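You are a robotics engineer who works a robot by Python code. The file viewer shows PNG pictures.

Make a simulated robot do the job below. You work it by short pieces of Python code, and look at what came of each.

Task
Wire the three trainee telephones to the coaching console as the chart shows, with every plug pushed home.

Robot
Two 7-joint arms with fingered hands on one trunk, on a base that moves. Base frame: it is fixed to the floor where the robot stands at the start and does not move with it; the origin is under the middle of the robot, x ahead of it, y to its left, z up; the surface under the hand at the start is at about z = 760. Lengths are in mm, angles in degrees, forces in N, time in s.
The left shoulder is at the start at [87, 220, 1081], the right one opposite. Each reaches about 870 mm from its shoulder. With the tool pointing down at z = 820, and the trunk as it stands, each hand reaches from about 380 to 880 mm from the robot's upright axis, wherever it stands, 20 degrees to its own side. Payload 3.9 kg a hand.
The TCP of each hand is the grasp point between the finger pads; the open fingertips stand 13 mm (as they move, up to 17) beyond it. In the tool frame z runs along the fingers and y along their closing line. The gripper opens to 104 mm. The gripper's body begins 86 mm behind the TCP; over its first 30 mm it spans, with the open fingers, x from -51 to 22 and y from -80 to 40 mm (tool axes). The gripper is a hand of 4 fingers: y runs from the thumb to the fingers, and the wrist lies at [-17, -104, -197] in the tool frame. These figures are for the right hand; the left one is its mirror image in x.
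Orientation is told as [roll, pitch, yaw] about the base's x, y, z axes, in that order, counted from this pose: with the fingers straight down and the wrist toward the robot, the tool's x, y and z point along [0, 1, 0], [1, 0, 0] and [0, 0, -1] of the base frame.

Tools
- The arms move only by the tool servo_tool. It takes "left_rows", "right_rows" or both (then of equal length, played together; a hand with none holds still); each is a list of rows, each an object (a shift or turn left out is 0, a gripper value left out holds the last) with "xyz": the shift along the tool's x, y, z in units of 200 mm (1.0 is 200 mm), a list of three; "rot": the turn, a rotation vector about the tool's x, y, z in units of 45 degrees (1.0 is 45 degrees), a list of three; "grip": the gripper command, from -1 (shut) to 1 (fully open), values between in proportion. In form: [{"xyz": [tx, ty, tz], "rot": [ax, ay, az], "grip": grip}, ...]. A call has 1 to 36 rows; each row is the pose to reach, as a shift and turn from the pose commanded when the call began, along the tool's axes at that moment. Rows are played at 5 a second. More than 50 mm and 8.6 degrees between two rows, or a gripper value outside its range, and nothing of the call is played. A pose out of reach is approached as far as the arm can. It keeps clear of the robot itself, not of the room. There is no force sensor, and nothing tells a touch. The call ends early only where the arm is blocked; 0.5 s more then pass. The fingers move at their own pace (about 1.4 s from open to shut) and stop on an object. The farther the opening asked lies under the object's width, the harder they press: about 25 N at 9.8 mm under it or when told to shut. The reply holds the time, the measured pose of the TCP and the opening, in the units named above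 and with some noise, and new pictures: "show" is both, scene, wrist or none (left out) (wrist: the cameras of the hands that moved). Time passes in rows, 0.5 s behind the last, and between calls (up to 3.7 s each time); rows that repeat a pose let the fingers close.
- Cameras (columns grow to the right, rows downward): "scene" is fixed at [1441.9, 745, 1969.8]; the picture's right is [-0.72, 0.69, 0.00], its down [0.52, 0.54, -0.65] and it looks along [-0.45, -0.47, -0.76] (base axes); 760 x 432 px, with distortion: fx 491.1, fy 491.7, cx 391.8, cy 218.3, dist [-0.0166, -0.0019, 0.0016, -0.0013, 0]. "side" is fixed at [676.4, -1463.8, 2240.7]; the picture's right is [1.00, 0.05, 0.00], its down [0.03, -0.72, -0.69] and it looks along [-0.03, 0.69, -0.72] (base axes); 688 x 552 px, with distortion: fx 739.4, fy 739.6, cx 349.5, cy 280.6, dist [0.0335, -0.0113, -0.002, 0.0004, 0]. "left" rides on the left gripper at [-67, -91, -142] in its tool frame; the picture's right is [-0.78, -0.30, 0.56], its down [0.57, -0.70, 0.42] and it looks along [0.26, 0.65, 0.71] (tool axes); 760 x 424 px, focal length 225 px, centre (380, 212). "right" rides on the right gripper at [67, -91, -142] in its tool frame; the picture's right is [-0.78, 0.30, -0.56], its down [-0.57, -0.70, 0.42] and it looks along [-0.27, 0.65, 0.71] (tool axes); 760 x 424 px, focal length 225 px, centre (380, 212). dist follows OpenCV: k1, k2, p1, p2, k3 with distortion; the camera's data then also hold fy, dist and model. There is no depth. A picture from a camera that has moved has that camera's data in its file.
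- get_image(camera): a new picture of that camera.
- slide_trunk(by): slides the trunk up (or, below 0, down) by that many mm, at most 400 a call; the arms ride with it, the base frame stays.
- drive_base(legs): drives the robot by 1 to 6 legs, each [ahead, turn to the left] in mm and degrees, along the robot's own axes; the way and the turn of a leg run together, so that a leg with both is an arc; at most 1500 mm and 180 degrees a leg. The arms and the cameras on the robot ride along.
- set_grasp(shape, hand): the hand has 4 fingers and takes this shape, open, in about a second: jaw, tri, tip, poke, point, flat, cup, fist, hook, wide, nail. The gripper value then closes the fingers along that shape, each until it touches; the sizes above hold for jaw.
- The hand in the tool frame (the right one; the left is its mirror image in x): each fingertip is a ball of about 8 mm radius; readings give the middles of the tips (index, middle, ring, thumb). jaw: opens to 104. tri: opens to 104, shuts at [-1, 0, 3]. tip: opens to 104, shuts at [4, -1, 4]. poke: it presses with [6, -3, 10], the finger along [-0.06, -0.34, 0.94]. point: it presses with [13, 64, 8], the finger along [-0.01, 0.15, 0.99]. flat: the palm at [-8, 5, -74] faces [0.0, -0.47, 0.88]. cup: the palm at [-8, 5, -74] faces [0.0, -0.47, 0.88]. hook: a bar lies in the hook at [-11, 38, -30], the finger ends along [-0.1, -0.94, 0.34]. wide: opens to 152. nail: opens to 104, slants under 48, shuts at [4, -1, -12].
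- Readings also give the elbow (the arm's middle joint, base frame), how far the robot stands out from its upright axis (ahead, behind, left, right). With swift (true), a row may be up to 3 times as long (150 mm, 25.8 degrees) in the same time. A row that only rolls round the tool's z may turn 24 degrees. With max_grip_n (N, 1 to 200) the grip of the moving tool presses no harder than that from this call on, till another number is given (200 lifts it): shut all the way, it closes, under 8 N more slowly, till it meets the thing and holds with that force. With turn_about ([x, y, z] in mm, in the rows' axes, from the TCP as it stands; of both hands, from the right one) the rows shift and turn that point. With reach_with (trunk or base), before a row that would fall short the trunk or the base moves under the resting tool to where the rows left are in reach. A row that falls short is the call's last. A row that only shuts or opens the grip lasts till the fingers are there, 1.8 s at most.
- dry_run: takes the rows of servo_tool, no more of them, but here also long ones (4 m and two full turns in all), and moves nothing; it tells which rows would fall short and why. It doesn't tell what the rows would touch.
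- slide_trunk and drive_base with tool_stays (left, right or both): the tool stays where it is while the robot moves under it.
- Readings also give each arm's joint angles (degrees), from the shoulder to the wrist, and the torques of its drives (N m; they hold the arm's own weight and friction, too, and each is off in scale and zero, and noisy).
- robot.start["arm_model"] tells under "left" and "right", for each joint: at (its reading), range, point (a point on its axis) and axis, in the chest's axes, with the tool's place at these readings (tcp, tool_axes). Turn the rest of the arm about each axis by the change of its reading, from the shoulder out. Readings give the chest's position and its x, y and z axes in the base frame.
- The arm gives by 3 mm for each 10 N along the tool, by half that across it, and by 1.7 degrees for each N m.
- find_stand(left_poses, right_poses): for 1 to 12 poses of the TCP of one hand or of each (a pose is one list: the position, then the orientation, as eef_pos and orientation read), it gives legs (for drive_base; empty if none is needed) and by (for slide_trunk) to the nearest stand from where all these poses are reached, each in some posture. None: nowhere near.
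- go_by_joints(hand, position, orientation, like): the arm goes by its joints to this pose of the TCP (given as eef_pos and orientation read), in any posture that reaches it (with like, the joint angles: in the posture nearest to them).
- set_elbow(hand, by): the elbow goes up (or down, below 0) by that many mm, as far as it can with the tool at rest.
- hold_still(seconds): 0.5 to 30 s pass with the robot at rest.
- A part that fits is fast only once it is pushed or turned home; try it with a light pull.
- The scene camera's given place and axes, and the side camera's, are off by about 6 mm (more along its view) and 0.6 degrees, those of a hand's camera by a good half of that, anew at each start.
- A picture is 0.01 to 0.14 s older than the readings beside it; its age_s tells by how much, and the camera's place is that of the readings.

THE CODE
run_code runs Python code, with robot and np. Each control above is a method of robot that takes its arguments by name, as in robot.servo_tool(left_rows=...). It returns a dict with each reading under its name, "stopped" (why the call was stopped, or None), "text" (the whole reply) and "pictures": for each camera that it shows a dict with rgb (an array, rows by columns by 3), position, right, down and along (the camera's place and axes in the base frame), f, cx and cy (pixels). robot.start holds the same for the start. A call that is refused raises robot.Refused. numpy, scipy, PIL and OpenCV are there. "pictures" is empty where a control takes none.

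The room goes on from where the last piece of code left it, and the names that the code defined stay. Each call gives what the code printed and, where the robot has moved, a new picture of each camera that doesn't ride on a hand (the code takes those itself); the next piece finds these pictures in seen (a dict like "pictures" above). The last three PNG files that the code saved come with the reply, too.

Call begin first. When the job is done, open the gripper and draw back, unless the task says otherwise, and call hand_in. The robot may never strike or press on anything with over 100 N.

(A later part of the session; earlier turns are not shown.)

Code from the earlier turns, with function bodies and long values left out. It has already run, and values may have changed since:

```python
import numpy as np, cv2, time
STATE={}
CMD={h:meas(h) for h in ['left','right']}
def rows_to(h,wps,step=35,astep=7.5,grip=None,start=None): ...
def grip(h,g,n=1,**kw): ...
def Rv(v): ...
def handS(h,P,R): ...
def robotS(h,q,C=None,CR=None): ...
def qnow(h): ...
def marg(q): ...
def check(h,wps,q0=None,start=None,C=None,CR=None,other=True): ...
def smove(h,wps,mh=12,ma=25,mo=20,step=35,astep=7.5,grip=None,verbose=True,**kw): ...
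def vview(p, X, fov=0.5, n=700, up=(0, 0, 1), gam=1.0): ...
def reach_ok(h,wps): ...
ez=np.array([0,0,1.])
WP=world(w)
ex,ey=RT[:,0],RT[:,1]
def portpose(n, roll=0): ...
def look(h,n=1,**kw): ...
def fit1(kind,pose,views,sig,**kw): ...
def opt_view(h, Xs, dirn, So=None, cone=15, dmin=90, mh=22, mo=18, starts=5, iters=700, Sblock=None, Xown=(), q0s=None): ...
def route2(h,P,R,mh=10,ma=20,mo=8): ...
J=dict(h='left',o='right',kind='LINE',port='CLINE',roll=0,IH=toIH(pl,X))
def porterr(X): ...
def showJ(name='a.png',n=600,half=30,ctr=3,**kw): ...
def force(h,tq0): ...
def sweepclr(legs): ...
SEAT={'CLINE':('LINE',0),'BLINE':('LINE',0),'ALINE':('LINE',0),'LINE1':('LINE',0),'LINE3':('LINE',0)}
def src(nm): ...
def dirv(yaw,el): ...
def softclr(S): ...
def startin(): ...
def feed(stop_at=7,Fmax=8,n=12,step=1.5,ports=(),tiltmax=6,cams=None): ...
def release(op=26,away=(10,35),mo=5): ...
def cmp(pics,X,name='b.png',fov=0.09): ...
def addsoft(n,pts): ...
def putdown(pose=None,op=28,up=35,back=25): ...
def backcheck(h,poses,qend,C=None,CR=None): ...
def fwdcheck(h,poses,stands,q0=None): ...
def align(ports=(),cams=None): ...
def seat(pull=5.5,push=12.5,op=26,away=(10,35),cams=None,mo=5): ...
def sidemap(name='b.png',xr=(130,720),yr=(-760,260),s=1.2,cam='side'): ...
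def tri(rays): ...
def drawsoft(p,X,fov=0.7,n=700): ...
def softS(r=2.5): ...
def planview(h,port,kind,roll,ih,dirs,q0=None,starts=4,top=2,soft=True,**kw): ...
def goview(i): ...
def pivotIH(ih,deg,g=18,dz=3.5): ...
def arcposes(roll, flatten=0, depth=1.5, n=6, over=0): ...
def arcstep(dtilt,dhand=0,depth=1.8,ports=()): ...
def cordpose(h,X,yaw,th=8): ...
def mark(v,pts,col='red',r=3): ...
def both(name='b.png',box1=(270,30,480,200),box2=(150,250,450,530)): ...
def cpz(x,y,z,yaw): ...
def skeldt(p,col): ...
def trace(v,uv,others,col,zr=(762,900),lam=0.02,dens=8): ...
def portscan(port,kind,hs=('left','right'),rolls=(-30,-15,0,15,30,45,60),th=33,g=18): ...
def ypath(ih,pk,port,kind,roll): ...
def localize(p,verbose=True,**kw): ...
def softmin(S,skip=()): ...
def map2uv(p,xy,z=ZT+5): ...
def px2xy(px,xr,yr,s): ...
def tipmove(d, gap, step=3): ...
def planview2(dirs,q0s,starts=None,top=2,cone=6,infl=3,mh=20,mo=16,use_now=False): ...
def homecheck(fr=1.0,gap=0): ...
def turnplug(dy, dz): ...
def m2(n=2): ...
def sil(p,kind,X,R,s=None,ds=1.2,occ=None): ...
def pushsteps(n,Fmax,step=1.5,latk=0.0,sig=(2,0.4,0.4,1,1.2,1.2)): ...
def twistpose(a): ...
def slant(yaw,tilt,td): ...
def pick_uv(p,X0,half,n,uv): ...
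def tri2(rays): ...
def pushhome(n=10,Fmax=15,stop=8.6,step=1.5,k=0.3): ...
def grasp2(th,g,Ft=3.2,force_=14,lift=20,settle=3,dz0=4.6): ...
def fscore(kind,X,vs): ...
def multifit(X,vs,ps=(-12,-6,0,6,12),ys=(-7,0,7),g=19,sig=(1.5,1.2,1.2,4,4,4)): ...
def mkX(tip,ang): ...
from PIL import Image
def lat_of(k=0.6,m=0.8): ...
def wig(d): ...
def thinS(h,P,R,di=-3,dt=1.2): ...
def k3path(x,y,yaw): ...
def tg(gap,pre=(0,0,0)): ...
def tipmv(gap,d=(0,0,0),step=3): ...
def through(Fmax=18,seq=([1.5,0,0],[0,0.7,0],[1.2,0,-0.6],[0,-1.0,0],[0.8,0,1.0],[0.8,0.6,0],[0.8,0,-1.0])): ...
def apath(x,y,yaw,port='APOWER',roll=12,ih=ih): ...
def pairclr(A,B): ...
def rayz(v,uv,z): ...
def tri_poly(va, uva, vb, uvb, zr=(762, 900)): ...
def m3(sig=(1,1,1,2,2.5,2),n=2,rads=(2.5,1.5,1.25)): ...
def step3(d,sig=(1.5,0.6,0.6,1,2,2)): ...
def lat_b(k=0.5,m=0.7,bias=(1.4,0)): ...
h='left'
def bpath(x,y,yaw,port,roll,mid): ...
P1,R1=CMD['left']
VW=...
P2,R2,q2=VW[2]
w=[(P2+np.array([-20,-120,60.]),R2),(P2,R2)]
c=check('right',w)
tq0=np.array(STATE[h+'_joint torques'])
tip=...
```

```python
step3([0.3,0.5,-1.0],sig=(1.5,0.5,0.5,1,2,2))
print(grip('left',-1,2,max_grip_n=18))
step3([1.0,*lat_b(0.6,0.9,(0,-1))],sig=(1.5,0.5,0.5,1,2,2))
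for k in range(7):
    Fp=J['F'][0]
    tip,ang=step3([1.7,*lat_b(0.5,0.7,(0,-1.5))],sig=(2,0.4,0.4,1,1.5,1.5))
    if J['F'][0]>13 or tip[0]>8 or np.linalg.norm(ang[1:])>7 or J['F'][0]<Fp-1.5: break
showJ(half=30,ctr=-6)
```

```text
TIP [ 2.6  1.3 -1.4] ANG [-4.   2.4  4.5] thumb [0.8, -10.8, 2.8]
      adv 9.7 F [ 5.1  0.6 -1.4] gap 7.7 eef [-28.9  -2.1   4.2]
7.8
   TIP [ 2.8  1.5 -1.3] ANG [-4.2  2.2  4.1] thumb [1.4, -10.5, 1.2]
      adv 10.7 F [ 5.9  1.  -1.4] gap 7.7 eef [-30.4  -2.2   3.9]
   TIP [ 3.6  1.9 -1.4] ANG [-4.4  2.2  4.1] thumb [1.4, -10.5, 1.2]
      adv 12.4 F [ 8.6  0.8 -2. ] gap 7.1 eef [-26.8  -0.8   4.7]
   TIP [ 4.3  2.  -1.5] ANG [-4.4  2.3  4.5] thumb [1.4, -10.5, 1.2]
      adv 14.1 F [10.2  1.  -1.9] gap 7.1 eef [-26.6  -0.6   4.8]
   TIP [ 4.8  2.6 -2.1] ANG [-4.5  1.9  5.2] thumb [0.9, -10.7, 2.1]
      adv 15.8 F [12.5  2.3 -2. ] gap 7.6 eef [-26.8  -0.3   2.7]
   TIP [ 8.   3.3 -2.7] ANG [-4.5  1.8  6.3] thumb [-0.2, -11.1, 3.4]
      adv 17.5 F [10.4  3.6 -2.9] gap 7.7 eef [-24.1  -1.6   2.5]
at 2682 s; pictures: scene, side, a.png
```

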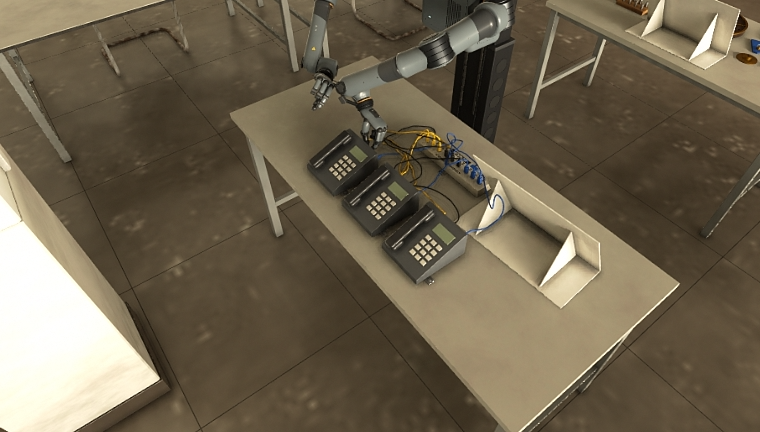

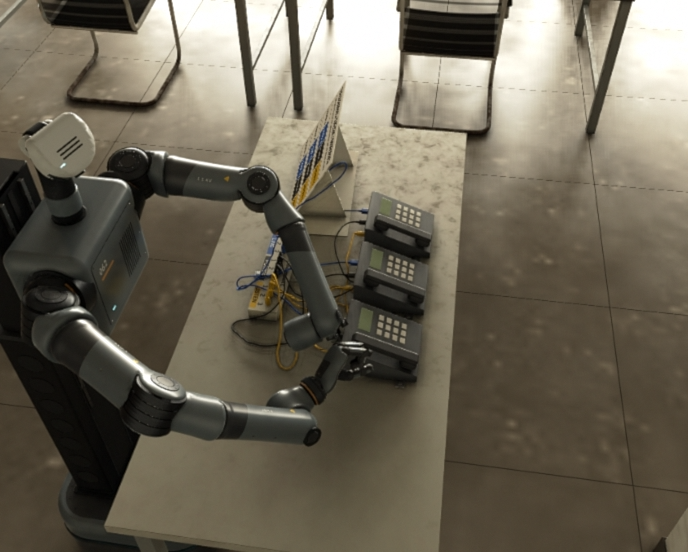

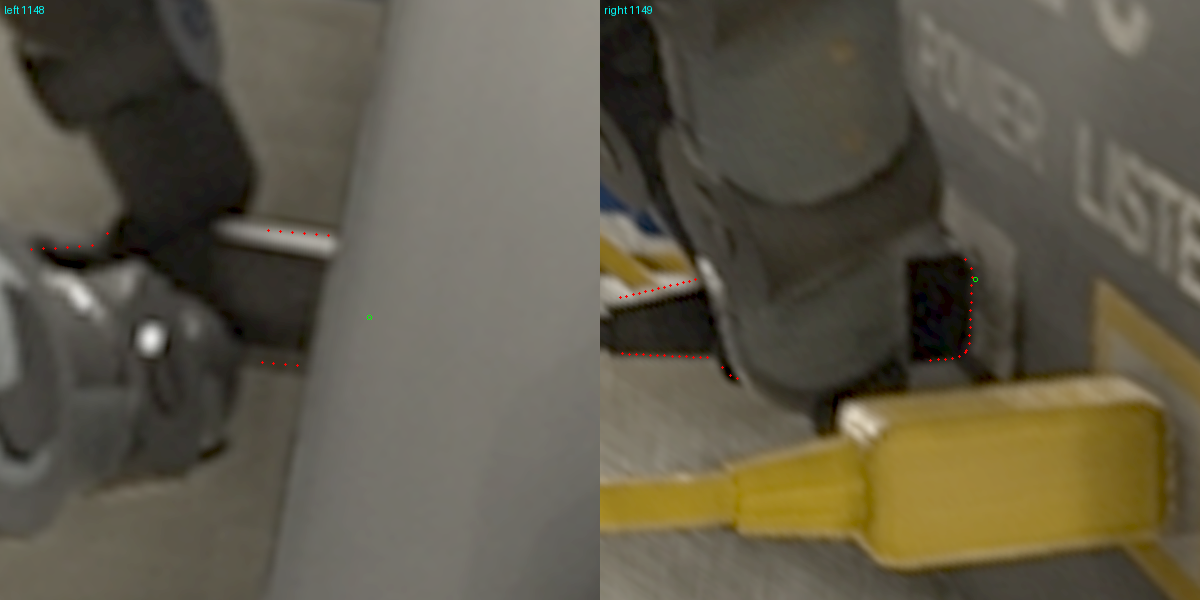

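```python
wig([0.5,-1.0,0.8]); wig([0.5,-0.8,0.5])
J['X']=mkX([9,0,0],[-3,0,0])
seat(push=16,pull=5.5,op=18,away=(6,30))
```

```text
[0.5, -1.0, 0.8] F [10.1  3.  -3.1] eef [-23.4  -1.7   4.3] [-0.2, -11.1, 3.4] 7.7
[0.5, -0.8, 0.5] F [ 9.8  2.1 -1.1] eef [-23.4  -1.7   4.4] [-0.2, -11.1, 3.4] 7.7
forces [np.float64(15.9), np.float64(-4.6), np.float64(15.0)]
away (12.1, 8, 'phC') 25
fit POWER [(1153, 19, 31), (1154, 64, 96)] dx [ 0.98  0.77 -0.43  6.18  0.3   0.01] sd [0.17 0.19 0.1  2.91 0.45 0.8 ] {}
SEATED gap 0.48 (array([ 9.88,  0.78, -0.55]), array([6.18, 0.3 , 0.01]))
at 2698 s; pictures: scene, side, a.png, b.png
```

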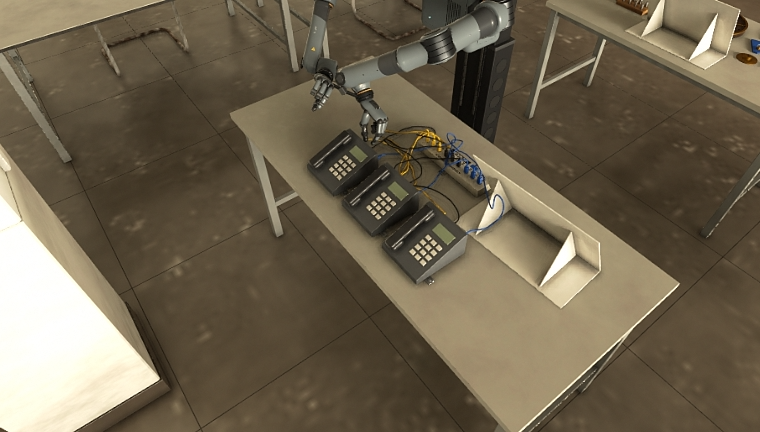

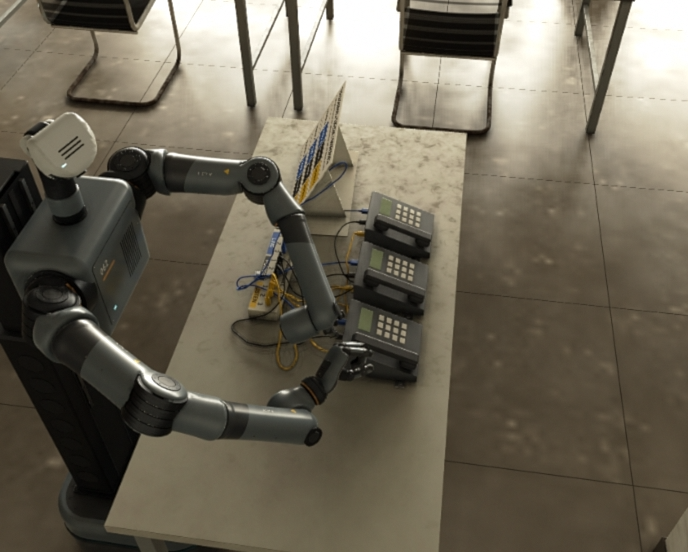

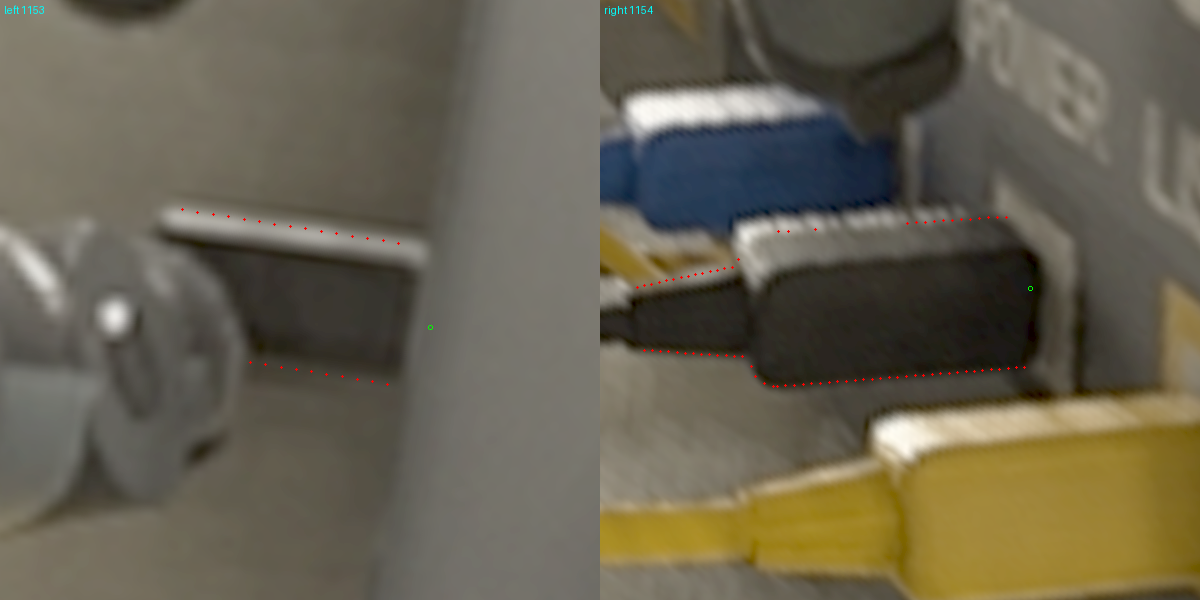

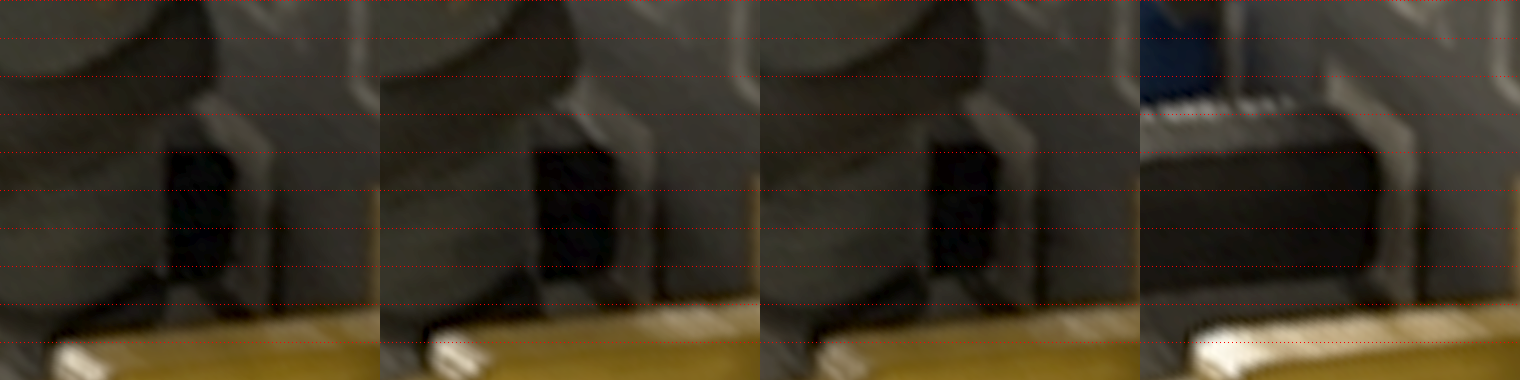

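```python
SEAT['CPOWER']=('POWER',10)
P2,R2=CMD['right']; w=[(P2+np.array([-30,-150,90.]),R2)]; print(check('right',w)); smove('right',w,verbose=False)
P1,R1=CMD['left']; w=[(P1+np.array([-10,0,45.]),R1),(P1+np.array([-50,30,130.]),R1)]; print(check('left',w)); smove('left',w,mh=5,step=15,verbose=False)
for n in ['topview','oview','opt_view','dirv','verify']: src(n)
sidemap('b.png',(250,760),(-450,330),1.7)
```

```text
{'hand': (106.5, 37, 'table'), 'arm': (158.2, 9, 'table'), 'marg': 2, 'ikerr': np.float64(15.5), 'other': 36, 'self': 243, 'q': array([ 105.,   65., -145.,   87.,  -90.,  -65.,  170.])}
right hand would fall short: row 1 (row 1: joint 3, 7 at its end (1 is at the shoulder); short by 12.0 mm and 1.0 degrees; another posture of the arm reaches the last pose; with reach_with the robot looks for a place from which the rows are in reach)
right fingertips at the last pose, as now bent (base frame): [[645.0, -578.0, 1026.0], [610.0, -619.0, 1042.0], [613.0, -636.0, 1053.0], [646.0, -604.0, 1008.0]] {'hand': (106.5, 37, 'table'), 'arm': (158.2, 9, 'table'), 'marg': 2, 'ikerr': np.float64(15.5), 'other': 36, 'self': 243, 'q': array([ 105.,   65., -145.,   87.,  -90.,  -65.,  170.])}
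Traceback (most recent call last):
  File "code546", line 2, in <module>
    P2,R2=CMD['right']; w=[(P2+np.array([-30,-150,90.]),R2)]; print(check('right',w)); smove('right',w,verbose=False)
                                                                                       ~~~~~^^^^^^^^^^^^^^^^^^^^^^^^^
  File "code14", line 17, in smove
    if not t.startswith('every'): print(t,c); raise RuntimeError('reach')
                                              ^^^^^^^^^^^^^^^^^^^^^^^^^^^
RuntimeError: reach
at 2698 s; pictures: scene, side
```

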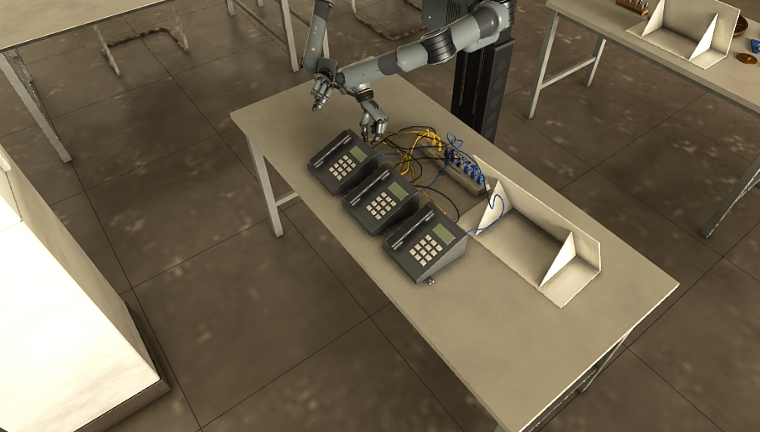

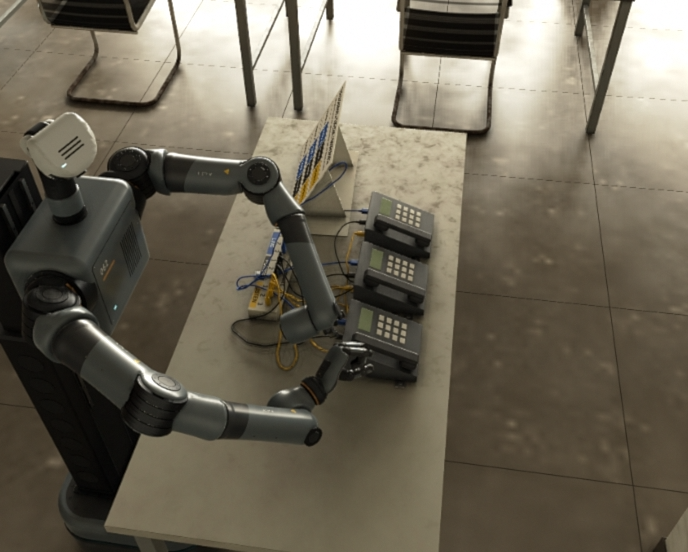

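```python
P2,R2=CMD['right']; opts=[]
for d_ in ([0,-160,90],[20,-200,110]):
    for yz in (-40,-20,0):
        for tz in (-45,-20,0,20):
            w=[(P2+np.array(d_,float),Rv([0,0,yz])@R2@Rv([0,0,tz]))]; c=check('right',w)
            if c['ikerr']<1 and c['hand'][0]>40 and c['other']>25: opts.append((marg(c['q']),d_,yz,tz,w,c))
opts.sort(key=lambda t:-t[0]); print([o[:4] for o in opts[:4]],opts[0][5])
smove('right',opts[0][4],verbose=False)
P1,R1=CMD['left']; w=[(P1+np.array([-10,0,45.]),R1),(P1+np.array([-40,40,120.]),R1)]; print(check('left',w)); smove('left',w,mh=5,step=15,verbose=False)
for n in ['topview','oview','opt_view','dirv','verify']: src(n)
```

```text
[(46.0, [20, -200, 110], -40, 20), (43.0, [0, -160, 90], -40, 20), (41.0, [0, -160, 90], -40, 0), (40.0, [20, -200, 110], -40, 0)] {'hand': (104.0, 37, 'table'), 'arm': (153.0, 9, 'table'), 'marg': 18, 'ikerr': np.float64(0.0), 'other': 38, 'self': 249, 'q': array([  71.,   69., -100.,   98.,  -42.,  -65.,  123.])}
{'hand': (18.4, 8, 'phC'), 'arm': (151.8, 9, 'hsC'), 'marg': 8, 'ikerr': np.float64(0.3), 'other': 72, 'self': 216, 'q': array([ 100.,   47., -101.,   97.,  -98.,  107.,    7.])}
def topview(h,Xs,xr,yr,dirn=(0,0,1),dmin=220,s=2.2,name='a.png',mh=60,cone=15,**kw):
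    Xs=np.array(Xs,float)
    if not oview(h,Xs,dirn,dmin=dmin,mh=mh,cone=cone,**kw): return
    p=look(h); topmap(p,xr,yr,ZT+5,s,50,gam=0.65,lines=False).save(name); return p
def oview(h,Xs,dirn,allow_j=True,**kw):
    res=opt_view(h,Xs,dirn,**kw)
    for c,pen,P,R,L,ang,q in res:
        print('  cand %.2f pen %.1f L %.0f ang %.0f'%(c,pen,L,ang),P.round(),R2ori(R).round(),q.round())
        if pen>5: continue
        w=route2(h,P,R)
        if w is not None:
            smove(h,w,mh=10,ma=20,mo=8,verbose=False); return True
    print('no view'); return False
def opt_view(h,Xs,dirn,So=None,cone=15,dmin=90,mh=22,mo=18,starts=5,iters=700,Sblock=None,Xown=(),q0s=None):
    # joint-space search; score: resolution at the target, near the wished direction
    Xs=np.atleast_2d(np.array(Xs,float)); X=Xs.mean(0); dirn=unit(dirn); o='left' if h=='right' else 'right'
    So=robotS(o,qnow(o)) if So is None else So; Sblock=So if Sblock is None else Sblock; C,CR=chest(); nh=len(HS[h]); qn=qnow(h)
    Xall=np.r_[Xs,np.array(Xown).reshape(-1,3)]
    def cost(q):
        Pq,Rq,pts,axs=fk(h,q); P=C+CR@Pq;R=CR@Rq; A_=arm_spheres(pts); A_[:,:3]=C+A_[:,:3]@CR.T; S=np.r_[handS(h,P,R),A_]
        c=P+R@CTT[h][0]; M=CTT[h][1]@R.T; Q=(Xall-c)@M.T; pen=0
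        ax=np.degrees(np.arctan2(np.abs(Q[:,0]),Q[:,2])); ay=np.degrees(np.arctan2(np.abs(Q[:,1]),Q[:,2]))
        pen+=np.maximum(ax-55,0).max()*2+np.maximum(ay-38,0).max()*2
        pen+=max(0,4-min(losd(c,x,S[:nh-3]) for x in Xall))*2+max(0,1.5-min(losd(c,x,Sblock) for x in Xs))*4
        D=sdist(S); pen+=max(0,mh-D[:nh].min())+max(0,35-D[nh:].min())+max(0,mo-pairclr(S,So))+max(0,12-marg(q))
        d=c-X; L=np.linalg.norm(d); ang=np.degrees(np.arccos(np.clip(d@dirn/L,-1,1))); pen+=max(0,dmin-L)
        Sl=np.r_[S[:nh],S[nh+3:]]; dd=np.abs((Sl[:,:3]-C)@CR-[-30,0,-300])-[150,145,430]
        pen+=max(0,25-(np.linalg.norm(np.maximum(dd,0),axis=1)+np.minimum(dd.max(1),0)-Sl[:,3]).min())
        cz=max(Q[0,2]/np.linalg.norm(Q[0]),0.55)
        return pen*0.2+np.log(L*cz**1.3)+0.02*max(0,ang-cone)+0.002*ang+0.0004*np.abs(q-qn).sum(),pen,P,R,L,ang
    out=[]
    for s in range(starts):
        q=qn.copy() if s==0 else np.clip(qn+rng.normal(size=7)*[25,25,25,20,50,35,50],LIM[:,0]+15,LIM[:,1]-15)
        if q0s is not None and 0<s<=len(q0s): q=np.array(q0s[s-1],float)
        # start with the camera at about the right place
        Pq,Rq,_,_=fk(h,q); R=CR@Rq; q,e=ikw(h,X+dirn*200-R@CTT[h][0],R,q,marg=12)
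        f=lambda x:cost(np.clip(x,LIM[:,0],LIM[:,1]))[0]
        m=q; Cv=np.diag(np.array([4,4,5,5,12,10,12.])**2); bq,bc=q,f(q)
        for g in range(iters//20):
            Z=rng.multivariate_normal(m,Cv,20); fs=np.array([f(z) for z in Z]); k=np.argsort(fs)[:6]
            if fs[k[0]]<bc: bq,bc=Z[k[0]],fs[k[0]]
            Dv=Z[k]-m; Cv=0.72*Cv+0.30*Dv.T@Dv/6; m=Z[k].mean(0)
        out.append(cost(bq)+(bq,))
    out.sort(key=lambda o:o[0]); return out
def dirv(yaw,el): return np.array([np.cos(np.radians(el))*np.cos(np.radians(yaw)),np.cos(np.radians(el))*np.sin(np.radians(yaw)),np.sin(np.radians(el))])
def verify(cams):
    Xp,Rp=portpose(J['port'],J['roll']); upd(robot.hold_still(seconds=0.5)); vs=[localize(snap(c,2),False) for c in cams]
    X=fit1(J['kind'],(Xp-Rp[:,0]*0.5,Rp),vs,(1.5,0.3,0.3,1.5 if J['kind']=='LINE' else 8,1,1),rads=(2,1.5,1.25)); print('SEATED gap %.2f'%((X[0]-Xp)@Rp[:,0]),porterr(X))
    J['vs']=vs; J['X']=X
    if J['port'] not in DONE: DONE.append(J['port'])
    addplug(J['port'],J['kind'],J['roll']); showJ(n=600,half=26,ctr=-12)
at 2703 s; pictures: scene, side
```

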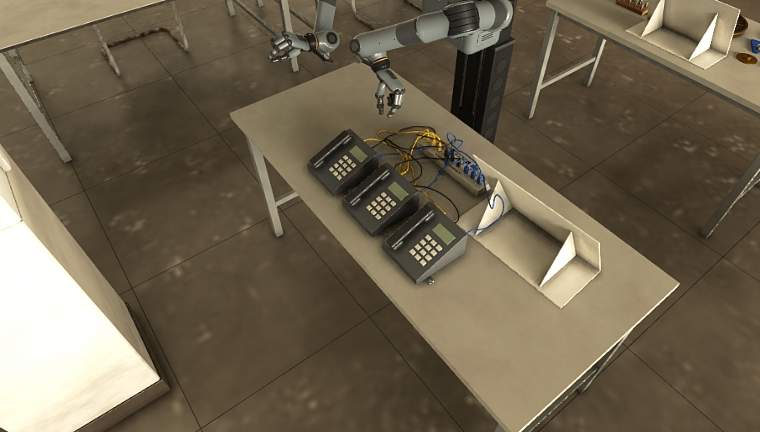

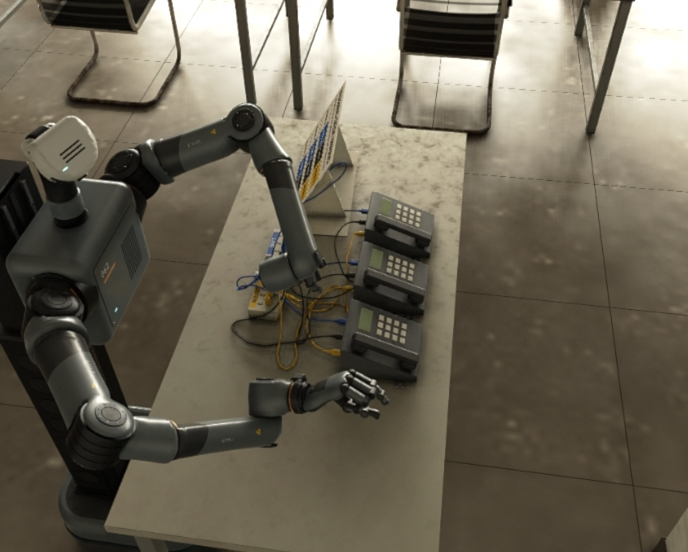

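```python
def safeview(hh,Xs,dirn,**kw):
    o='left' if hh=='right' else 'right'
    res=opt_view(hh,Xs,dirn,**kw)
    for c,pen,P,R,L,ang,q in res:
        print('  cand %.2f pen %.1f L %.0f ang %.0f'%(c,pen,L,ang),P.round(),q.round())
        if pen>5: continue
        w=route2(hh,P,R,mh=45,ma=50,mo=30)
        if w is None: continue
        sm=min(softmin(robotS(hh,qnow(hh))[:0+0] if False else handS(hh,*x))[0] for x in rows_to(hh,w,20,5))
        if sm<25: print('   soft',sm); continue
        smove(hh,w,mh=30,ma=40,mo=20,verbose=False); return True
    return False
ok=safeview('left',[[500,-80,800],[420,106,800],[400,-160,800],[611,-314,798],[640,0,798]],dirv(180,75),dmin=260,mh=90,mo=40,starts=4)
pT=look('left',3); vT=vview(pT,[510,-70,795],fov=0.85,n=1300,gam=0.65,up=ex); Image.fromarray(vT['rgb']).save('a.png')
```

```text
cand 5.64 pen 0.0 L 324 ang 10 [ 483. -192.  965.] [ 107.   83. -115.  112.  -59.   68.   51.]
loc 1155 left {'con': 17, 'B': 8, 'C': 9, 'tB': 1, 'tC': 3} out 2 med 0.14 d [ 0.57  0.17  0.41  0.    0.06 -0.02]
at 2706 s; pictures: scene, side, a.png
```

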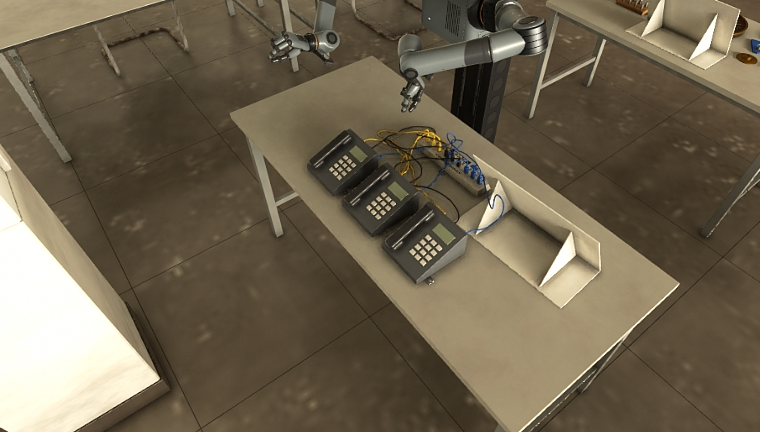

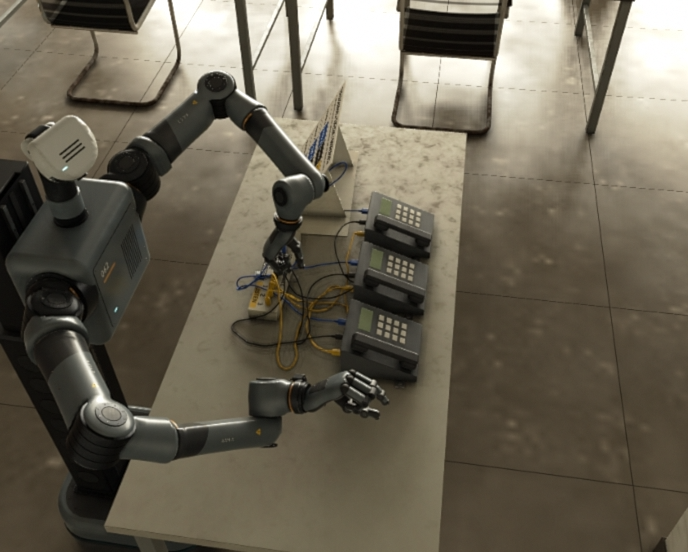

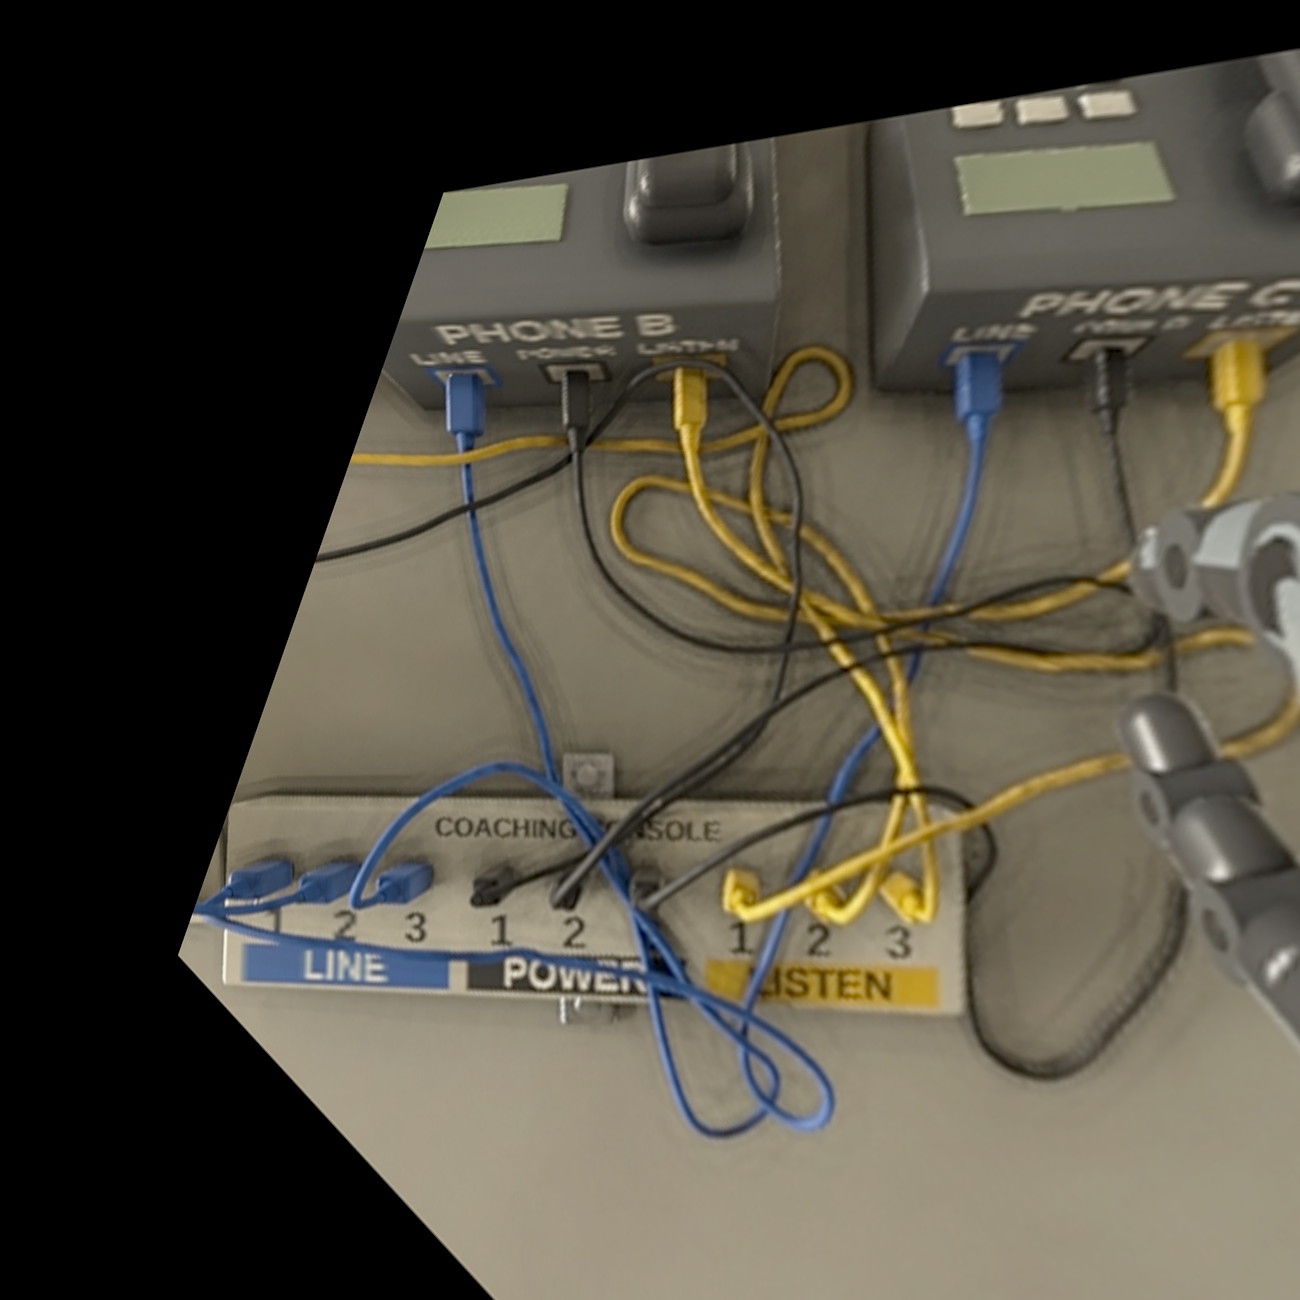

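```python
addsoft('B1',[(430,106,835),(425,100,870),(405,50,870),(390,-20,850),(370,-70,840),(330,-110,820),(320,-95,800),(360,-85,795),(430,-105,796),(500,-170,785),(557,-209,794)])
addsoft('K2',[(413,-59,830),(430,-90,865),(440,-160,850),(400,-190,775),(330,-215,764),(370,-290,764),(440,-300,770),(490,-280,790),(540,-265,800),(572,-265,799)])
CON=['LINE1','LINE2','LINE3','POWER1','POWER2','POWER3','LISTEN1','LISTEN2','LISTEN3']
So=np.r_[robotS('right',qnow('right')),softS(8)]
ok=safeview('left',[WP[n]+ez*10 for n in ('POWER1','LINE1','POWER3','LISTEN1')],dirv(175,30),dmin=170,mh=55,mo=30,So=So,Sblock=robotS('right',qnow('right')),starts=5)
pN=look('left',4); vN=vview(pN,WP['POWER2']+ez*12,fov=0.75,n=1500,gam=0.65); Image.fromarray(vN['rgb'][400:1100]).save('a.png')
```

```text
cand 5.56 pen 0.0 L 194 ang 38 [511. -23. 912.] [ 107.  119. -129.  130. -129.   29.  143.]
loc 1156 left {'con': 10, 'A': 15, 'B': 10, 'C': 19} out 9 med 0.14 d [ 0.45  1.13 -0.26 -0.01 -0.02 -0.03]
at 2709 s; pictures: scene, side, a.png
```

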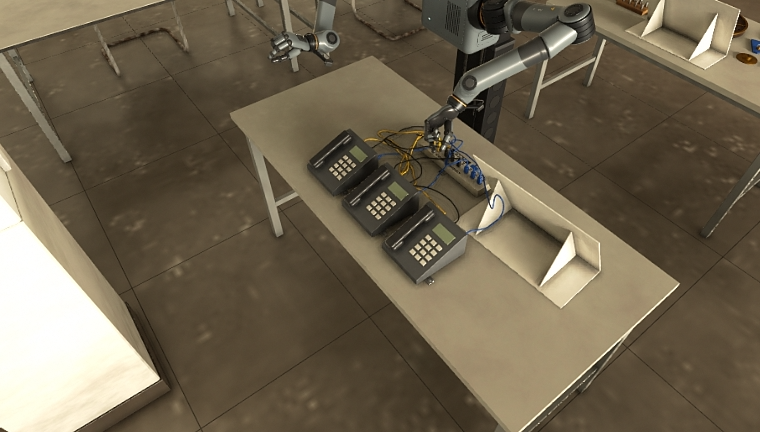

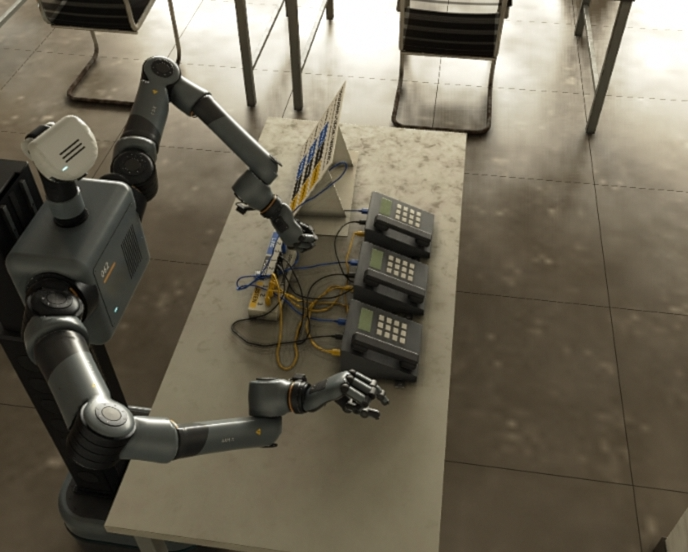

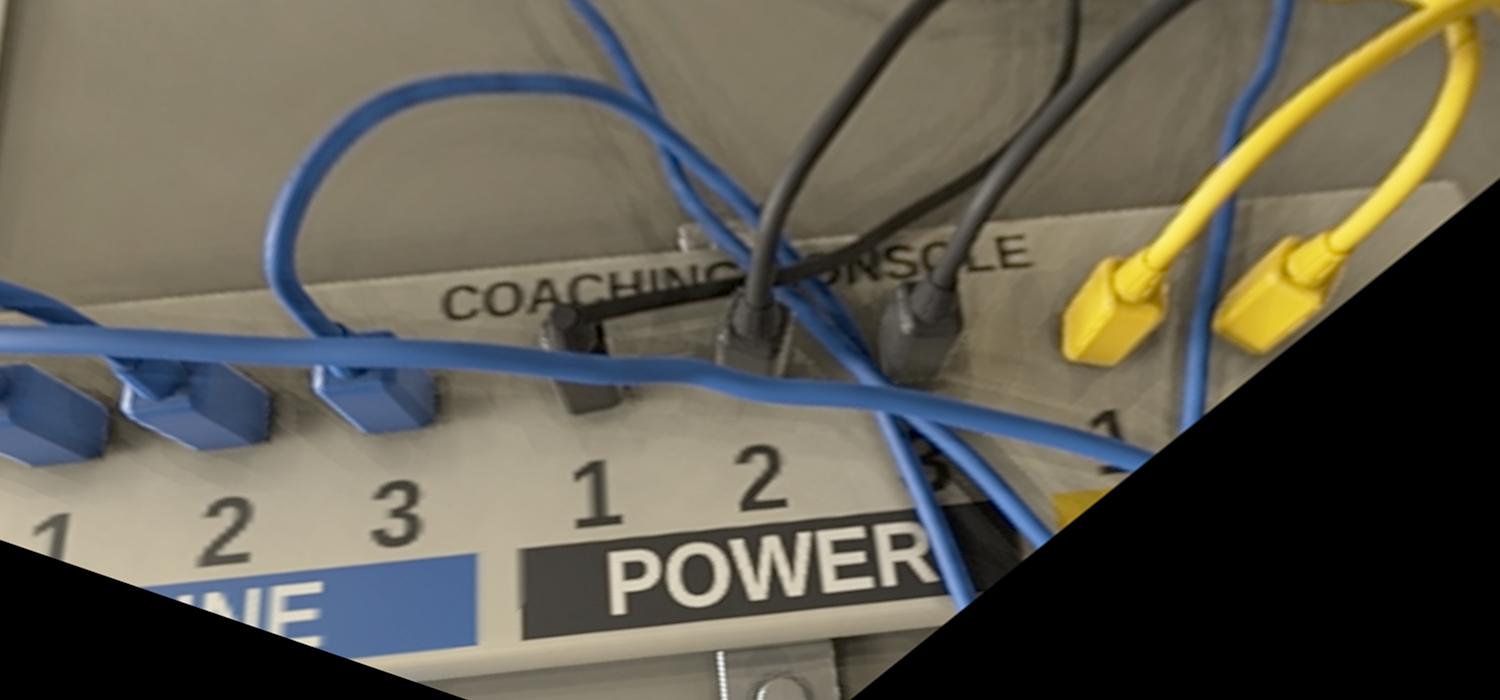

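```python
Image.fromarray(pN['rgb']).save('b.png')
P1,R1=CMD['left']; w=[(P1+np.array([30,-20,70.]),R1)]; c=check('left',w); print(c,reach_ok('left',w))
smove('left',w,verbose=False)
print(sweepclr([[-140.,0.]]), softmin(robotS('left',qnow('left'))))
```

```text
{'hand': (108.0, 4, 'bPOWER3'), 'arm': (222.1, 9, 'bPOWER2'), 'marg': 13, 'ikerr': np.float64(0.0), 'other': 407, 'self': 222, 'q': array([  83.,  116.,  -93.,  129., -110.,   35.,  135.])} True
((111.2, 1, 'bPOWER3'), (-129, -325, -6)) (116, 'K1', 4)
at 2710 s; pictures: scene, side, b.png
```

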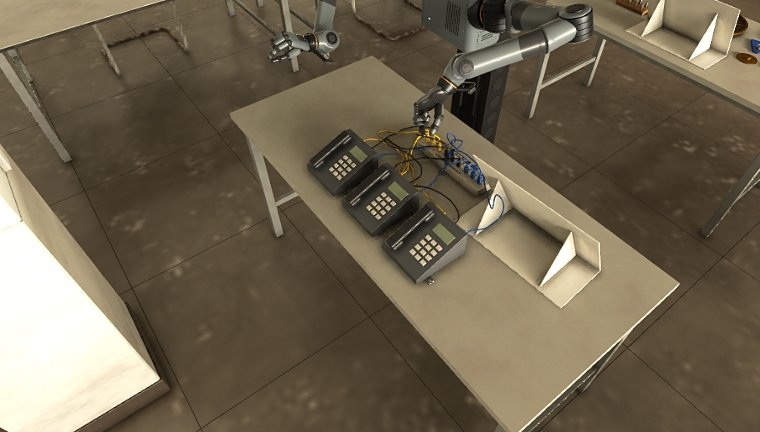

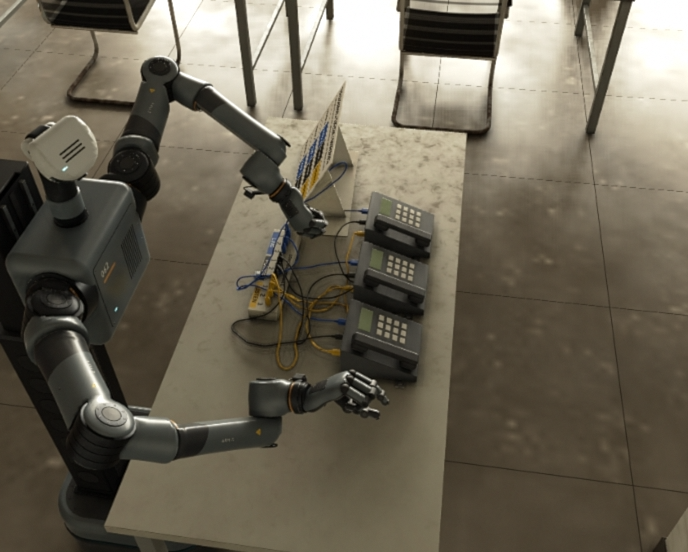

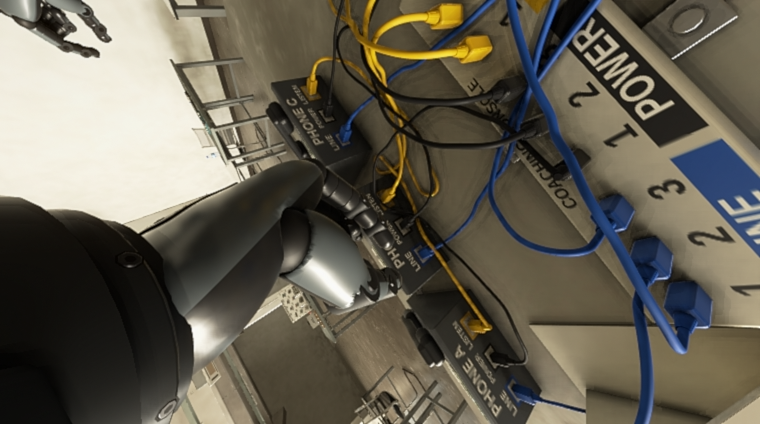

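```python
So=np.r_[robotS('right',qnow('right')),softS(8)]
ok=safeview('left',[WP[n]-ex*12 for n in ('APOWER','ALINE','ALISTEN')],dirv(-125,55),dmin=170,mh=45,mo=30,So=So,Sblock=robotS('right',qnow('right')),Xown=[WP['APOWER']+ez*30,WP['BLINE']],starts=5,q0s=[np.array([87,79,-102,98,-124,92,-27.])])
pA=look('left',4)
def gaps(p_list,ports):
    out={}
    for n in ports:
        kind,roll=SEAT[n]; Xp,Rp=portpose(n,roll)
        X=fit1(kind,(Xp-Rp[:,0]*0.5,Rp),p_list,(2,0.3,0.3,1 if kind=='LINE' else 8,0.5,0.5),rads=(3,2,1.5,1.25),verbose=False); out[n]=round(float((X[0]-Xp)@Rp[:,0]),2)
    return out
print(gaps([pA],['ALINE','APOWER','ALISTEN']))
v=vview(pA,WP['APOWER']-ex*15,fov=85/np.linalg.norm(pA['position']-WP['APOWER']),n=1000,gam=0.6); Image.fromarray(v['rgb']).save('a.png')
```

```text
cand 4.92 pen 0.0 L 243 ang 7 [727.  59. 929.] [  73.   87.  -90.   84. -115.   25.  135.]
loc 1157 left {'A': 13, 'B': 5, 'tB': 2, 'kB': 6} out 9 med 0.13 d [-0.35  0.35  0.91 -0.08 -0.01 -0.03]
{'ALINE': 0.01, 'APOWER': 0.09, 'ALISTEN': 0.31}
at 2713 s; pictures: scene, side, a.png
```

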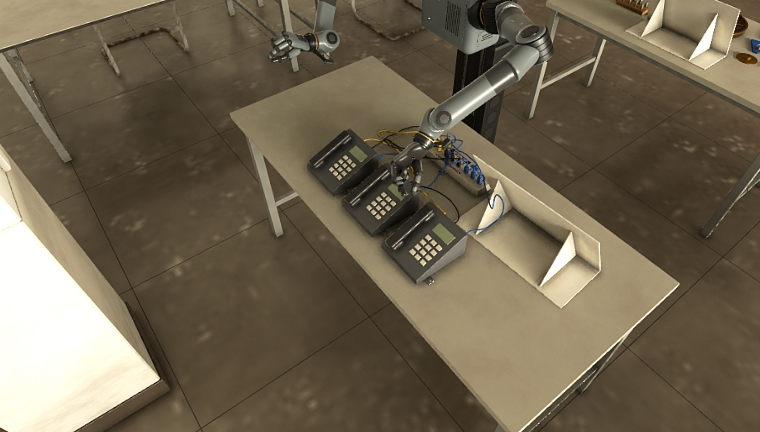

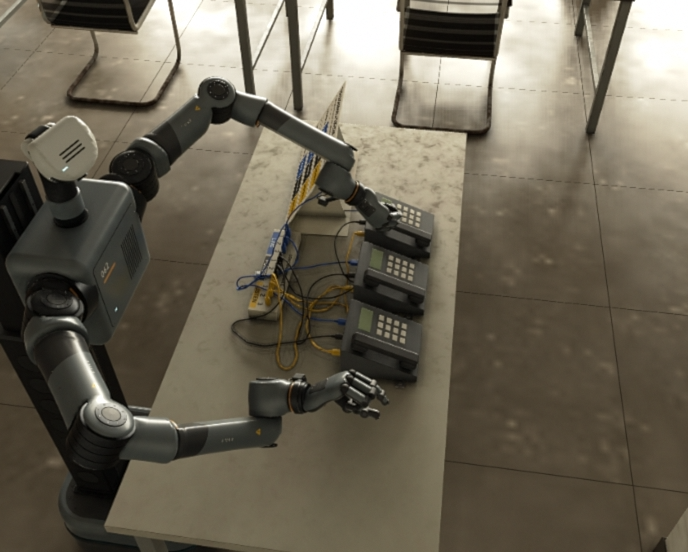

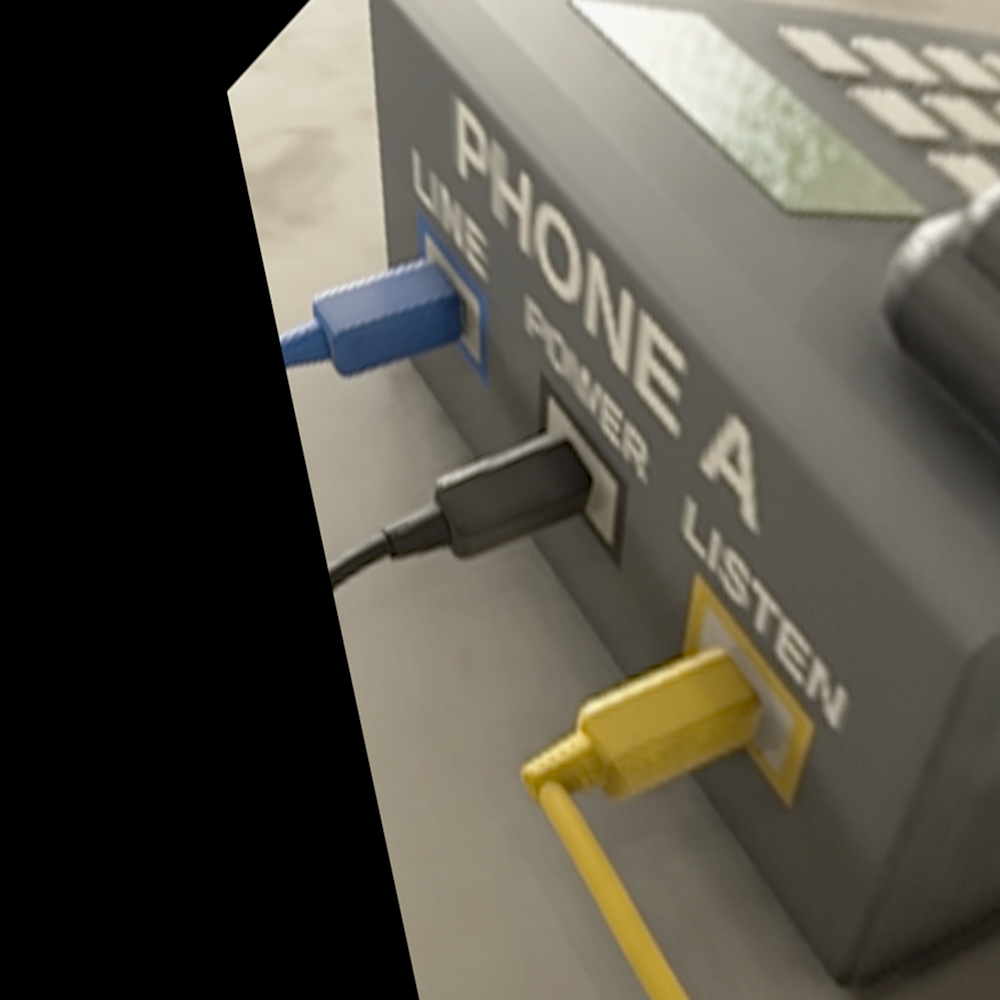

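```python
P2,R2=CMD['right']; w=[(P2+np.array([-120,-190,40.]),Rv([0,0,-15])@R2)]; c=check('right',w); print(c)
if c['ikerr']<1 and reach_ok('right',w): smove('right',w,verbose=False)
ims=[]; PA_=CMD['left']
for ph in 'BC':
    d_=WP[ph+'POWER']-WP['APOWER']; w=[(PA_[0]+d_+ez*5,PA_[1])]; c=check('left',w); print(c)
    smove('left',w,mh=25,mo=25,verbose=False)
    p=look('left',4); print(gaps([p],[ph+'LINE',ph+'POWER',ph+'LISTEN']))
    ims.append(vview(p,WP[ph+'POWER']-ex*15,fov=85/np.linalg.norm(p['position']-WP[ph+'POWER']),n=800,gam=0.6)['rgb'])
Image.fromarray(np.hstack(ims)).save('a.png')
```

```text
{'hand': (214.7, 35, 'table'), 'arm': (233.6, 9, 'table'), 'marg': 30, 'ikerr': np.float64(0.0), 'other': 504, 'self': 267, 'q': array([  69.,  103., -102.,  114.,  -43.,  -63.,  129.])}
{'hand': (38.9, 1, 'hsB'), 'arm': (106.3, 9, 'chart'), 'marg': 2, 'ikerr': np.float64(0.0), 'other': 431, 'self': 259, 'q': array([  87.,   68.,  -93.,   97., -135.,   52.,  170.])}
loc 1158 left {'B': 18, 'C': 5, 'tB': 2, 'tC': 2, 'kC': 6} out 3 med 0.13 d [ 0.16 -0.02 -0.08 -0.05 -0.01 -0.04]
{'BLINE': 0.13, 'BPOWER': -0.26, 'BLISTEN': 0.08}
{'hand': (40.5, 1, 'hsC'), 'arm': (193.2, 9, 'hsC'), 'marg': 2, 'ikerr': np.float64(0.2), 'other': 214, 'self': 221, 'q': array([  80.,   32.,  -74.,   81., -146.,   75.,  170.])}
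loc 1159 left {'C': 18, 'tC': 2} out 1 med 0.16 d [ 0.07 -0.03 -0.36  0.02 -0.06  0.01]
{'CLINE': -0.64, 'CPOWER': -0.35, 'CLISTEN': -0.5}
at 2720 s; pictures: scene, side, a.png
```

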